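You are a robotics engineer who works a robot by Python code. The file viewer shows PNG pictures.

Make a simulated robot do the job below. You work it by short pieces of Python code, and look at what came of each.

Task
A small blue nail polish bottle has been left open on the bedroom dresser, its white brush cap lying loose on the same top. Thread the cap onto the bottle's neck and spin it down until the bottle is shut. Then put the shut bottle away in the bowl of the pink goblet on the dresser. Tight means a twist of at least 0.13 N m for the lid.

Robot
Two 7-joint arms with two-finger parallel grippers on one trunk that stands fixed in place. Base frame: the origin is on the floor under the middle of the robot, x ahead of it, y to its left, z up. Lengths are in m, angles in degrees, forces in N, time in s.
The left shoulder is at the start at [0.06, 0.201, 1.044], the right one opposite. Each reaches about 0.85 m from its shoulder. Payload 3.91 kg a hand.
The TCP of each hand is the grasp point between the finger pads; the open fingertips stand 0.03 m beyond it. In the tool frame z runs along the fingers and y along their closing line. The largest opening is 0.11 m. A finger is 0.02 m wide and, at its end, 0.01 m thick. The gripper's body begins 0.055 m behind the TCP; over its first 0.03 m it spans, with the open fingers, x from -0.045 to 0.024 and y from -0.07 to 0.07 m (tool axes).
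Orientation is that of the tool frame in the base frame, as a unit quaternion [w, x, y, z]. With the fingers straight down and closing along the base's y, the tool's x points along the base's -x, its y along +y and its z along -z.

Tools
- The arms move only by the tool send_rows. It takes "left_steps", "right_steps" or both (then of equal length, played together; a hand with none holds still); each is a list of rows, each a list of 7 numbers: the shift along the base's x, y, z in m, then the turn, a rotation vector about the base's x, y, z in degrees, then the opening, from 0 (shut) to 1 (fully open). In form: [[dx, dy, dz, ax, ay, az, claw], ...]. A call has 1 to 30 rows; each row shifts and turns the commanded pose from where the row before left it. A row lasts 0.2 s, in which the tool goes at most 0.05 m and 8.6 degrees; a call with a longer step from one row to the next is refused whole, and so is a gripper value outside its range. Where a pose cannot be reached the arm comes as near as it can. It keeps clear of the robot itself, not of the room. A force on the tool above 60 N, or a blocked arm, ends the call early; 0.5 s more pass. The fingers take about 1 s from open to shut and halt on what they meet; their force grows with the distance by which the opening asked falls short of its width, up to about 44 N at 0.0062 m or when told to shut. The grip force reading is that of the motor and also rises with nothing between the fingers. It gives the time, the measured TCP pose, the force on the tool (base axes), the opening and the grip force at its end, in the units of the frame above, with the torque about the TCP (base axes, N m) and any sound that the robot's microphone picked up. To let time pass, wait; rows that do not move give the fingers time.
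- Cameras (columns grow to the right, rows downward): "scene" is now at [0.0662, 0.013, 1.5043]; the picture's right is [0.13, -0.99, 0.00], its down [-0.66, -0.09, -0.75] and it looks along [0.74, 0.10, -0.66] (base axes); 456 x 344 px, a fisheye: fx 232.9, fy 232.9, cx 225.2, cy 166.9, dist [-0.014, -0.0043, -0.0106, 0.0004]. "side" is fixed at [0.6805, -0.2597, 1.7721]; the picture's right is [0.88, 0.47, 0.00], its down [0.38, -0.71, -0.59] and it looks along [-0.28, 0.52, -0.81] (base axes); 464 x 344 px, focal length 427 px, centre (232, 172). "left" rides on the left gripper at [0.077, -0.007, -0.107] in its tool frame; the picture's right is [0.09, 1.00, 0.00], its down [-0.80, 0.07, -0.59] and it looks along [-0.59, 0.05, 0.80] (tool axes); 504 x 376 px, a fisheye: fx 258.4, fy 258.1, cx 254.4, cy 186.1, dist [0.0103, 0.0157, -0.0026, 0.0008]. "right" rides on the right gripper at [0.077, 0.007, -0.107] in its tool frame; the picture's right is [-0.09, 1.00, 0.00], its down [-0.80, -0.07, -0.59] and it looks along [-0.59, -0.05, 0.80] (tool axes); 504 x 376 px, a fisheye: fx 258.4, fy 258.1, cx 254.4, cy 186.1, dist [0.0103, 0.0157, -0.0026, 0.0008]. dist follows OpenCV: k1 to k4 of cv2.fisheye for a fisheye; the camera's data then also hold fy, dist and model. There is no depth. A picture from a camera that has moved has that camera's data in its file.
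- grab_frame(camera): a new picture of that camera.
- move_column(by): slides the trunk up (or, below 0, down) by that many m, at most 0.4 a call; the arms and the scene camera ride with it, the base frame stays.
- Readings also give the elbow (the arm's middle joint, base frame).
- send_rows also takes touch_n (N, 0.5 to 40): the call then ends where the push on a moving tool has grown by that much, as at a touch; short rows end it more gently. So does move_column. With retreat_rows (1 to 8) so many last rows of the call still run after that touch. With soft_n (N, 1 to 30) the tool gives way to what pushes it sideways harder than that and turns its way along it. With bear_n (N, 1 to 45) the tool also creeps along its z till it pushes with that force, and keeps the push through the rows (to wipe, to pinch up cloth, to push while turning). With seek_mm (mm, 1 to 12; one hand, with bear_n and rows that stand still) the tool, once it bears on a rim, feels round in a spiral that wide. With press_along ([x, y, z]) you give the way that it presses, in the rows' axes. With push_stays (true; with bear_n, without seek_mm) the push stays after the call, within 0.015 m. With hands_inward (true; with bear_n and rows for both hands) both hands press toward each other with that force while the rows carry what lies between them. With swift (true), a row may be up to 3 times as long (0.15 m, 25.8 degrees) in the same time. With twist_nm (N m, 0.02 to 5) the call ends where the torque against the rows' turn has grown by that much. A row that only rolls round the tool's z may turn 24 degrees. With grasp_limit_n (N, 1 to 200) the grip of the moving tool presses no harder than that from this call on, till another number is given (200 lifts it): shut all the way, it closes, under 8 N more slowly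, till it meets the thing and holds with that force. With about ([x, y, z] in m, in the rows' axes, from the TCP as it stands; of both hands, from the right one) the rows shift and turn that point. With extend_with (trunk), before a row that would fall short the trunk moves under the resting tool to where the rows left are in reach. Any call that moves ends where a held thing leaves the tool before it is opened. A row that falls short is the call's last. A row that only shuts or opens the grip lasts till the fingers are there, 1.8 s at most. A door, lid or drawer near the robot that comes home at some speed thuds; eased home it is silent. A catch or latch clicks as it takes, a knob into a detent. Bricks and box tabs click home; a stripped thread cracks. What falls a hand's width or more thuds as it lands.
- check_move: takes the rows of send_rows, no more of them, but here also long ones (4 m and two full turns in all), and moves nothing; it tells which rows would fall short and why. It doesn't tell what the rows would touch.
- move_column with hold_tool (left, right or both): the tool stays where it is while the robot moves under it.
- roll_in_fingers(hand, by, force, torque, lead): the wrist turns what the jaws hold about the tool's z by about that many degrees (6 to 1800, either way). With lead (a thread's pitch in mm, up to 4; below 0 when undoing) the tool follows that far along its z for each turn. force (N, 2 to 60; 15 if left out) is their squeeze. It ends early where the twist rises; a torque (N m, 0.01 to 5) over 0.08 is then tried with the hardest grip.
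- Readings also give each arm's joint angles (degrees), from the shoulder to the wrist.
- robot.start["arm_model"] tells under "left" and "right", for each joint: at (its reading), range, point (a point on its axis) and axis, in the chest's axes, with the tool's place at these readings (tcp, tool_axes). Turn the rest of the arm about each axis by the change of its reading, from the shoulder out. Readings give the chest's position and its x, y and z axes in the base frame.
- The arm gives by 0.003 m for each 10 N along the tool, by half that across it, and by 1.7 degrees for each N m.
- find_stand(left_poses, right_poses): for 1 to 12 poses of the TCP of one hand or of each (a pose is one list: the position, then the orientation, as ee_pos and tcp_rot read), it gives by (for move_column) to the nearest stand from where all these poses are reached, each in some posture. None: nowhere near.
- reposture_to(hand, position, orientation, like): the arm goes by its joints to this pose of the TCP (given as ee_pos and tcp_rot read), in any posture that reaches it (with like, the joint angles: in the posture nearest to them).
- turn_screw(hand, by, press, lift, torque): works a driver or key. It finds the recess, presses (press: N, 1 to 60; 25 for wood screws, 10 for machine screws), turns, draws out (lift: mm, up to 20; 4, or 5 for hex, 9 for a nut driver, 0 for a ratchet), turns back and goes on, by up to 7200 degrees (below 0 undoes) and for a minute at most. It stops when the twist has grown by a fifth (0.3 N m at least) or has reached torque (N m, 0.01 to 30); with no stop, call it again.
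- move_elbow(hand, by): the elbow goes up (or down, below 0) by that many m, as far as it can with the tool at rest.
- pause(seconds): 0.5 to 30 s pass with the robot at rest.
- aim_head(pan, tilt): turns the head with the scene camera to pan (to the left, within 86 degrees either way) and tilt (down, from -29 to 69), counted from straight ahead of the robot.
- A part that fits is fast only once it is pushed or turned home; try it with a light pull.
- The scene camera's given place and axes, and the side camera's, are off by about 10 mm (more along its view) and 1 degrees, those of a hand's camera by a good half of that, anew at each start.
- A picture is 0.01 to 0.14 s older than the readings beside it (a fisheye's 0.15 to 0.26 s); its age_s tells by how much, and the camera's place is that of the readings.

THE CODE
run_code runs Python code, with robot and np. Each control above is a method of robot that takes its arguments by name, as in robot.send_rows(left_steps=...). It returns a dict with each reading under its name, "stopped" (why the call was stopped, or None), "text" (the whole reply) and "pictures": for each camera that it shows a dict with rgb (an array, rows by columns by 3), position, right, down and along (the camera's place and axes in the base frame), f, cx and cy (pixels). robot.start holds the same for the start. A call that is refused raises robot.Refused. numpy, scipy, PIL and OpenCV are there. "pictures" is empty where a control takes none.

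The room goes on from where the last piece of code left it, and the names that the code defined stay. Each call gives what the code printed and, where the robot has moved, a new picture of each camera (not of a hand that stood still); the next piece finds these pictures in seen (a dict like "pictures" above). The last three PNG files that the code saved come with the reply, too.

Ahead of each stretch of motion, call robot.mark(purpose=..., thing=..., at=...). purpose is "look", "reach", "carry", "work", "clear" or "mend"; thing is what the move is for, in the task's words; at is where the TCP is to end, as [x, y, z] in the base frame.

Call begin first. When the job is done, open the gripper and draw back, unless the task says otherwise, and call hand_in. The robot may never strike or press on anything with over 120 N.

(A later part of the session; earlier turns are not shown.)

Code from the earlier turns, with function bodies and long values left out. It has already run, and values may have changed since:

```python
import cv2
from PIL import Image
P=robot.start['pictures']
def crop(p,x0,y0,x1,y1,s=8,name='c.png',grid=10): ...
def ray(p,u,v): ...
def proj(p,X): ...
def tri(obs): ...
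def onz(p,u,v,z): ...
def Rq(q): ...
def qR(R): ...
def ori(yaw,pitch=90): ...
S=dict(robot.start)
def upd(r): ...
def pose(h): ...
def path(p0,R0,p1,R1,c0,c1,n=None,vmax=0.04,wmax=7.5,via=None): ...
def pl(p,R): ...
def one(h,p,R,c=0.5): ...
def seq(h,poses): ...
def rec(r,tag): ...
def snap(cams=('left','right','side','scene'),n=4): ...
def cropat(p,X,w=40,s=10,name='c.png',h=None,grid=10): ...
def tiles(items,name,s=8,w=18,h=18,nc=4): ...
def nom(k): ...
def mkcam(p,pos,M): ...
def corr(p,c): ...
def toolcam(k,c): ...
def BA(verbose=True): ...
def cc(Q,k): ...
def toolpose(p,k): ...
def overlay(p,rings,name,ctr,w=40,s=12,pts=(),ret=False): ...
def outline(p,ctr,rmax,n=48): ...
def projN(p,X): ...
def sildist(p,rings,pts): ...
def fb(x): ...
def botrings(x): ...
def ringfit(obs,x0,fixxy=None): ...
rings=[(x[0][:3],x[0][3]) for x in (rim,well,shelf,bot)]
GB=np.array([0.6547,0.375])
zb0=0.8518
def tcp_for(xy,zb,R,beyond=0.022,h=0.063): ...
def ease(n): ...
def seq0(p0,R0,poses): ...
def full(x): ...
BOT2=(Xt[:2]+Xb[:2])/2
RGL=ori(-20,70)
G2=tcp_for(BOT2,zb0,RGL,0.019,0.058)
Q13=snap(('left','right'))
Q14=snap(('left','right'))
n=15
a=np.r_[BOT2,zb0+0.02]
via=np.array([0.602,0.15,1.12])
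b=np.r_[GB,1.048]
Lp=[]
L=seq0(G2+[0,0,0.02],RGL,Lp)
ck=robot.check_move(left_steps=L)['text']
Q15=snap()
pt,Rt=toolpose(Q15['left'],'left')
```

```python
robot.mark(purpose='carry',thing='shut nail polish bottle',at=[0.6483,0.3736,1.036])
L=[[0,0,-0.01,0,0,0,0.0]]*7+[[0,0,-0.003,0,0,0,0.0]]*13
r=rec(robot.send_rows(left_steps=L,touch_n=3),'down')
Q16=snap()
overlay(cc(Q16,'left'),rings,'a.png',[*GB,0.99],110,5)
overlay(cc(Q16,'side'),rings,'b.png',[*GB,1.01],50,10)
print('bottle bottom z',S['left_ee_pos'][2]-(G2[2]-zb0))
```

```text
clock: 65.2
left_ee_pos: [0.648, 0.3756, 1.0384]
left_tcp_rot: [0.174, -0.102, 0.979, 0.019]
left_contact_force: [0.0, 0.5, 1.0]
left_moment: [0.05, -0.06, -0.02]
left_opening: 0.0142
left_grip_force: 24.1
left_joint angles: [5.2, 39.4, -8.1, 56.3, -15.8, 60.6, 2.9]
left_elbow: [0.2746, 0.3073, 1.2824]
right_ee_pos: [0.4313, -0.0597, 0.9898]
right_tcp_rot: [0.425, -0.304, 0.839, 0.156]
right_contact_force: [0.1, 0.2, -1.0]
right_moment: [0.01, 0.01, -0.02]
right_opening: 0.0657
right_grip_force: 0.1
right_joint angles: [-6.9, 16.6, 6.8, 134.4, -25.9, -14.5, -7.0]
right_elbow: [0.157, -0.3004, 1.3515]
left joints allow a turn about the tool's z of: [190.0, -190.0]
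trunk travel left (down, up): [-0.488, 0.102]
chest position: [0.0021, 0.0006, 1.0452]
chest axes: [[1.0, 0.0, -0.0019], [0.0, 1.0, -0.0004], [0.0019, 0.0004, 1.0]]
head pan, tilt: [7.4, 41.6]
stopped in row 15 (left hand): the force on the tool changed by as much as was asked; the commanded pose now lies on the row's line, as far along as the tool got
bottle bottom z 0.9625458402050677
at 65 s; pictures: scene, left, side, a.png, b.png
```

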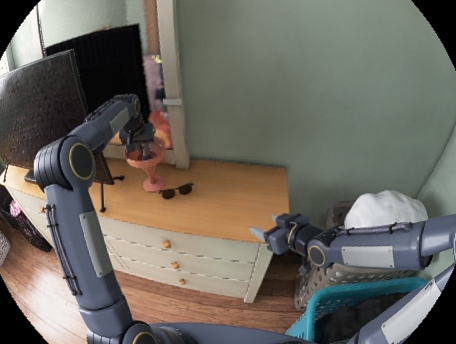

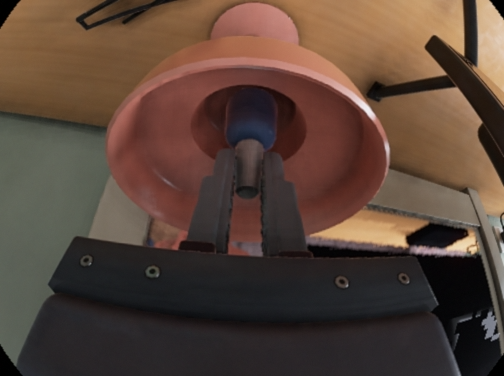

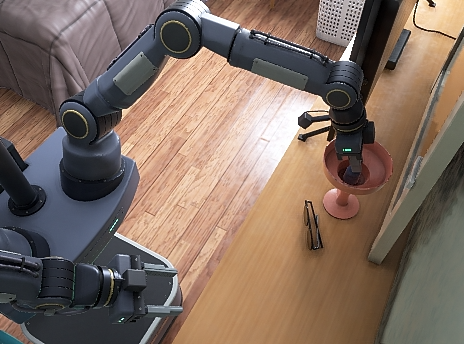

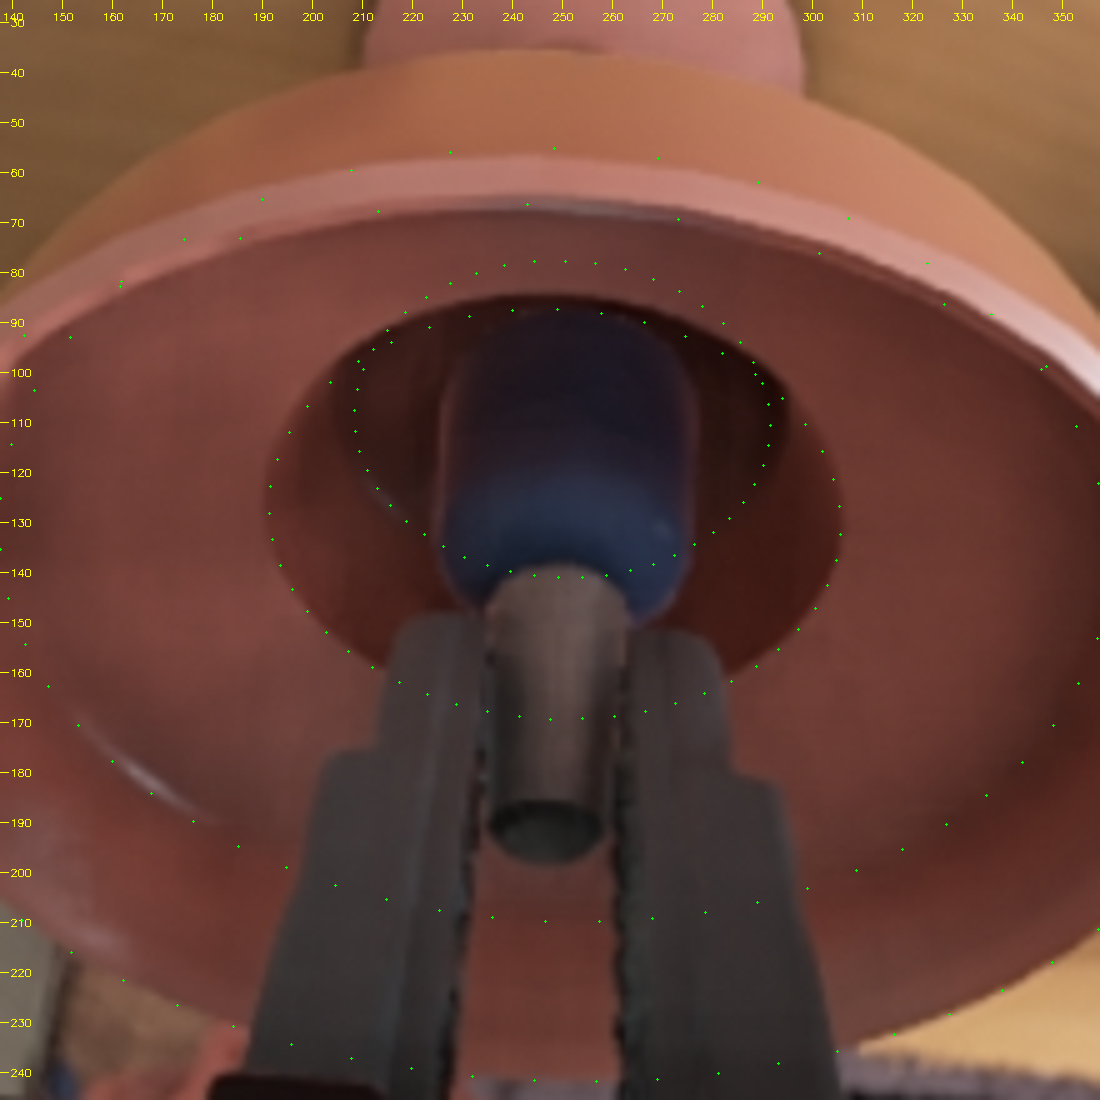

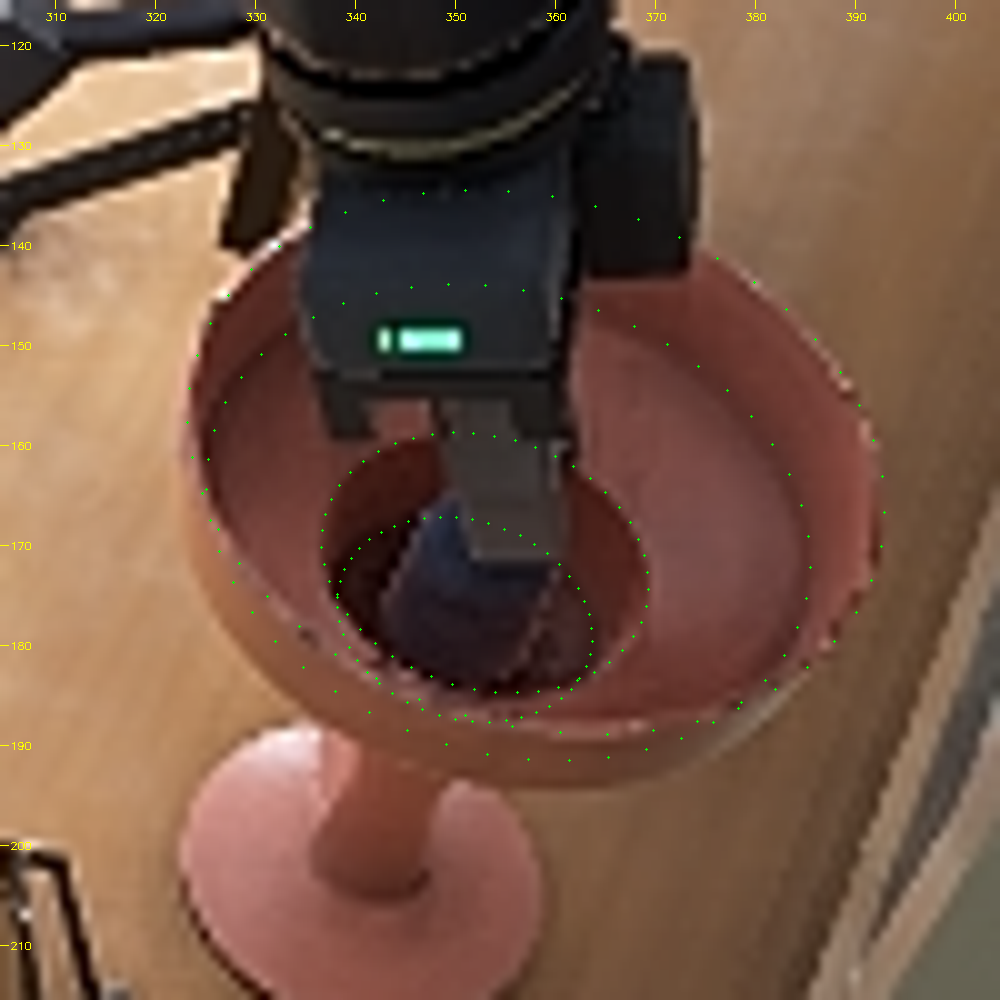

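```python
p0,R0=pose('left'); zl=R0.as_matrix()[:,2]; end=np.array([0.53,0.335,1.16])
robot.mark(purpose='clear',thing='shut nail polish bottle',at=[float(x) for x in end])
r=rec(robot.send_rows(left_steps=[[0,0,0,0,0,0,0.36]]*2),'release')
assert S['left_opening']>0.03
L=path(p0,R0,end,R0,0.36,0.36,n=9,via=p0-0.11*zl)
for i in range(4,9): L[i][6]=0.36+0.64*(i-3)/5
r=rec(robot.send_rows(left_steps=L),'clear')
Q17=snap()
cropat(cc(Q17,'left'),[*GB,0.99],75,7,'a.png')
overlay(cc(Q17,'side'),rings,'b.png',[*GB,1.0],50,10)
d=cv2.absdiff(Q17['side']['rgb'],P['side']['rgb'])
Image.fromarray(np.hstack([P['side']['rgb'][100:,210:],Q17['side']['rgb'][100:,210:]])).resize((1270,610),Image.BICUBIC).save('c.png')
```

```text
clock: 65.9
left_ee_pos: [0.6481, 0.3759, 1.0383]
left_tcp_rot: [0.172, -0.103, 0.98, 0.019]
left_contact_force: [0.1, 0.0, -0.3]
left_mean force: [-0.02, 0.09, 0.15]
left_moment: [-0.03, 0.02, 0.0]
left_opening: 0.0394
left_grip_force: 0.1
left_joint angles: [5.2, 39.5, -8.1, 56.2, -15.8, 60.7, 2.9]
left_elbow: [0.2746, 0.3073, 1.2824]
right_ee_pos: [0.4313, -0.0597, 0.9898]
right_tcp_rot: [0.425, -0.304, 0.839, 0.156]
right_contact_force: [0.3, 0.1, -0.1]
right_mean force: [0.13, -0.29, 0.14]
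right_moment: [0.03, 0.0, 0.01]
right_opening: 0.0657
right_grip_force: 0.1
right_joint angles: [-6.9, 16.5, 6.8, 134.4, -25.9, -14.5, -7.0]
right_elbow: [0.157, -0.3004, 1.3515]
left joints allow a turn about the tool's z of: [190.0, -190.0]
trunk travel left (down, up): [-0.488, 0.102]
chest position: [0.0022, 0.0006, 1.0452]
chest axes: [[1.0, 0.0, -0.002], [0.0, 1.0, -0.0004], [0.002, 0.0004, 1.0]]
head pan, tilt: [7.4, 41.6]
clock: 68.1
left_ee_pos: [0.5293, 0.3334, 1.1607]
left_tcp_rot: [0.177, -0.103, 0.979, 0.02]
left_contact_force: [0.0, 0.0, 0.1]
left_moment: [-0.04, 0.01, 0.02]
left_opening: 0.1095
left_grip_force: 0.1
left_joint angles: [-6.1, 14.9, -8.7, 74.3, -21.6, 69.9, 10.2]
left_elbow: [0.1471, 0.3051, 1.3515]
right_ee_pos: [0.4312, -0.0598, 0.9898]
right_tcp_rot: [0.425, -0.304, 0.839, 0.156]
right_contact_force: [-0.7, -0.6, -0.7]
right_moment: [-0.03, -0.03, 0.01]
right_opening: 0.0657
right_grip_force: 0.0
right_joint angles: [-6.9, 16.6, 6.8, 134.3, -25.9, -14.4, -6.9]
right_elbow: [0.157, -0.3004, 1.3515]
left joints allow a turn about the tool's z of: [190.0, -170.0]
trunk travel left (down, up): [-0.488, 0.102]
chest position: [0.0025, 0.0005, 1.0432]
chest axes: [[1.0, 0.0, -0.0014], [0.0, 1.0, -0.0003], [0.0014, 0.0003, 1.0]]
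head pan, tilt: [7.4, 41.6]
at 68 s; pictures: scene, left, side, a.png, b.png, c.png
```

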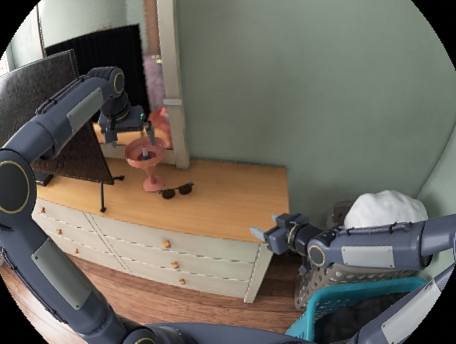

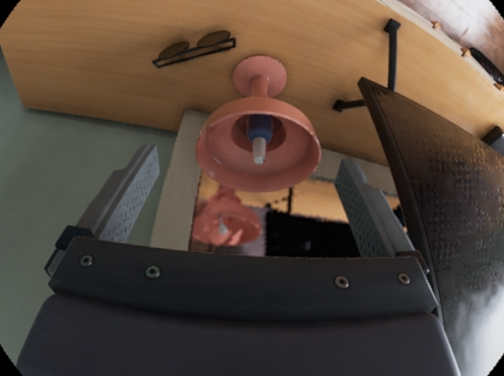

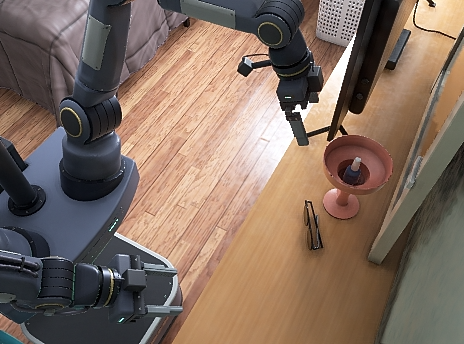

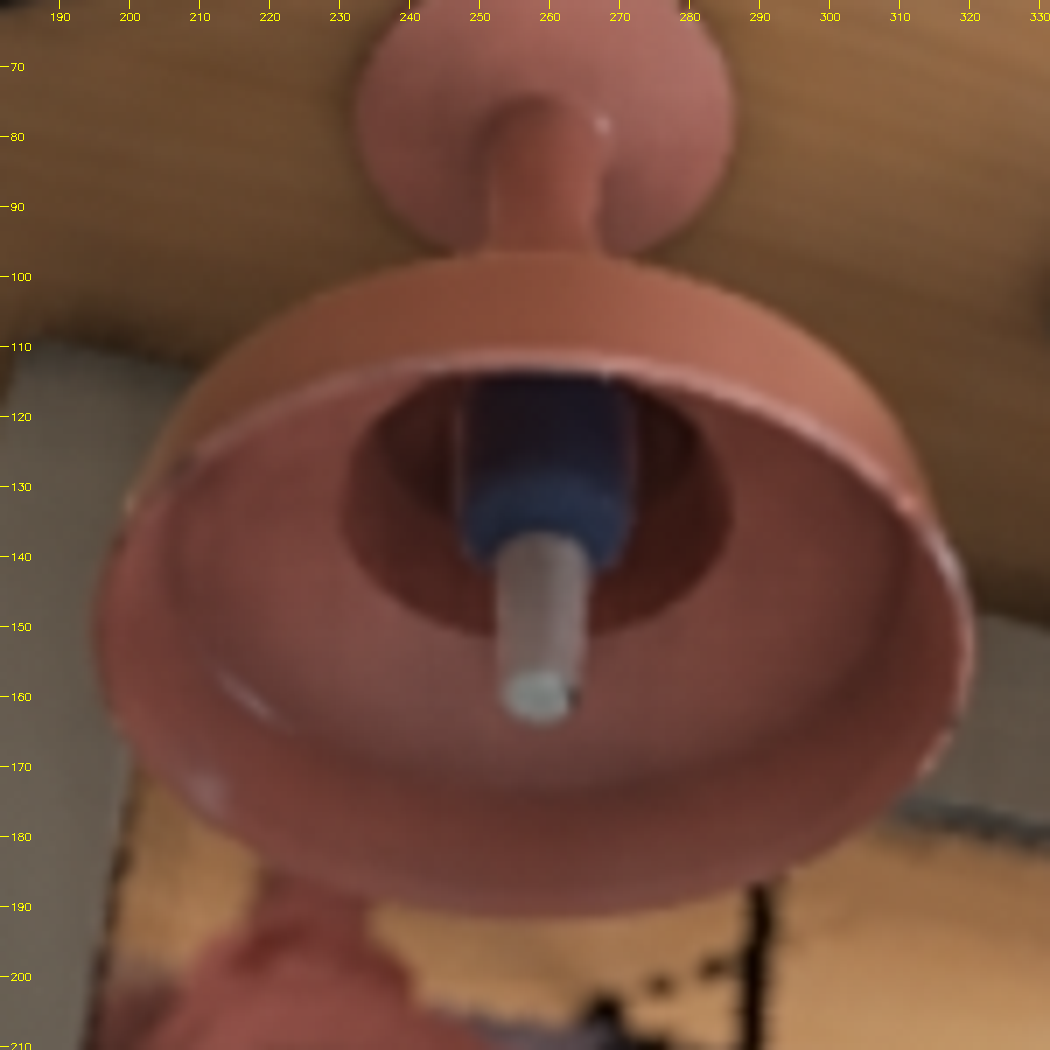

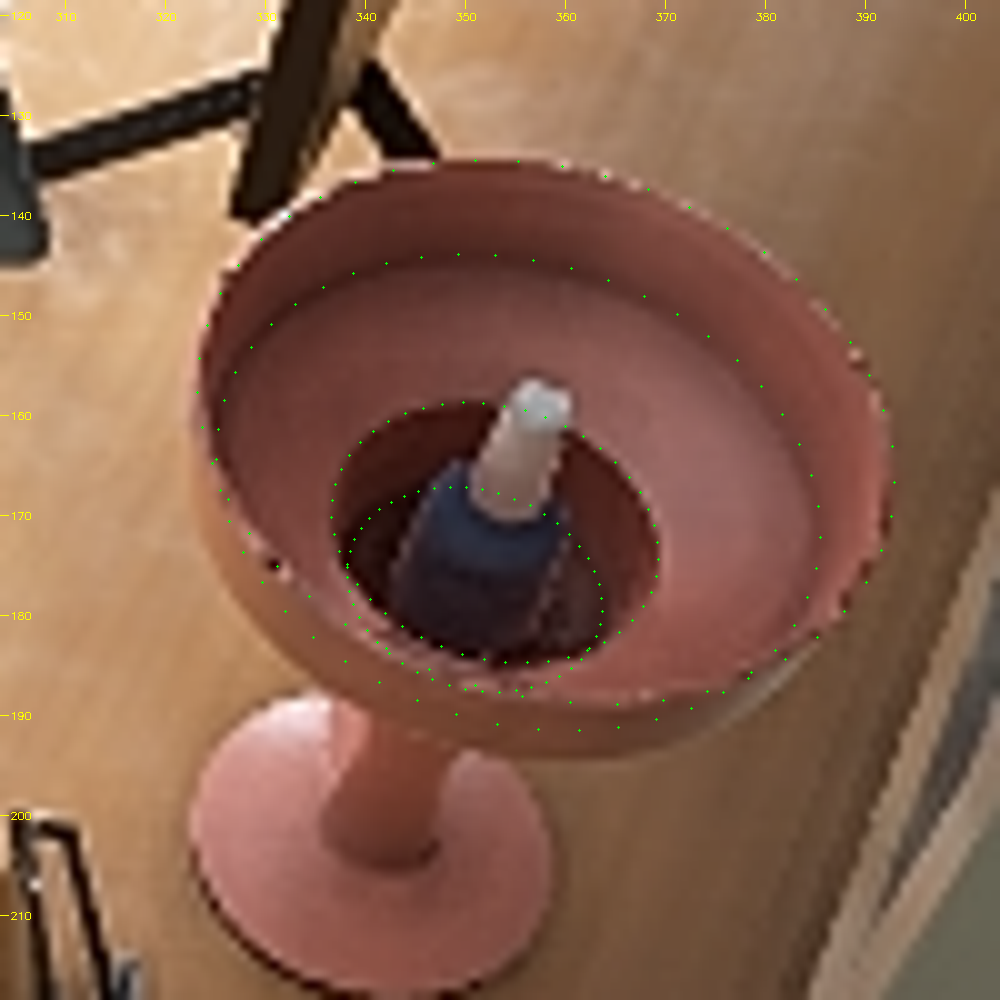

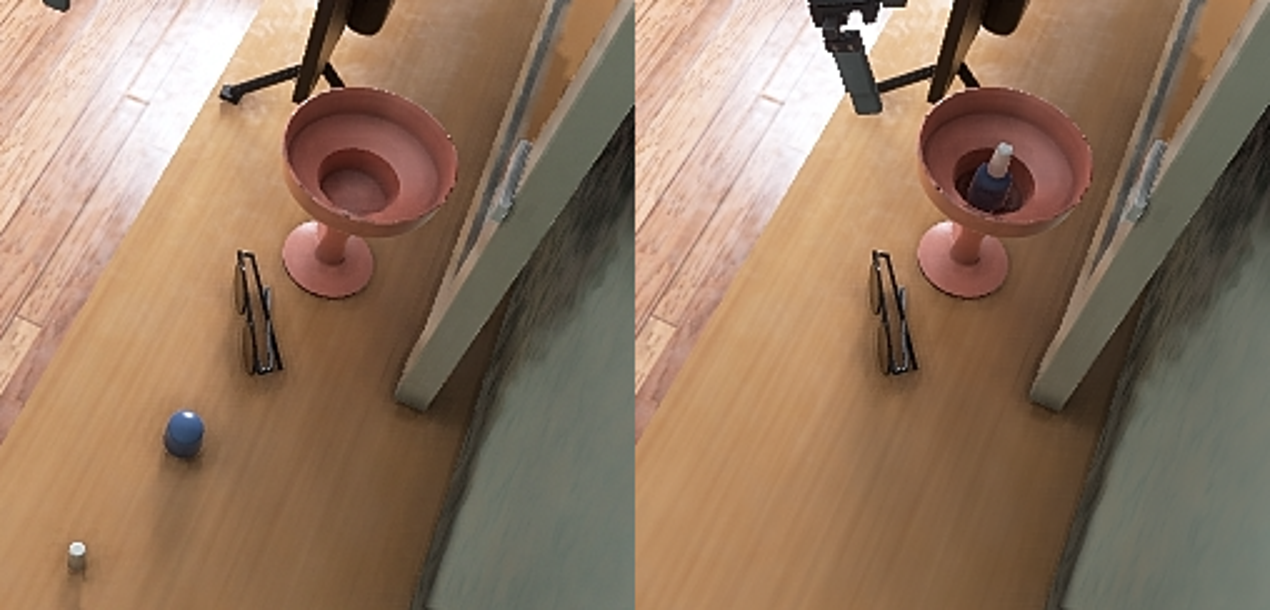

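Request:
hand_in()

```text
Handed in.
```

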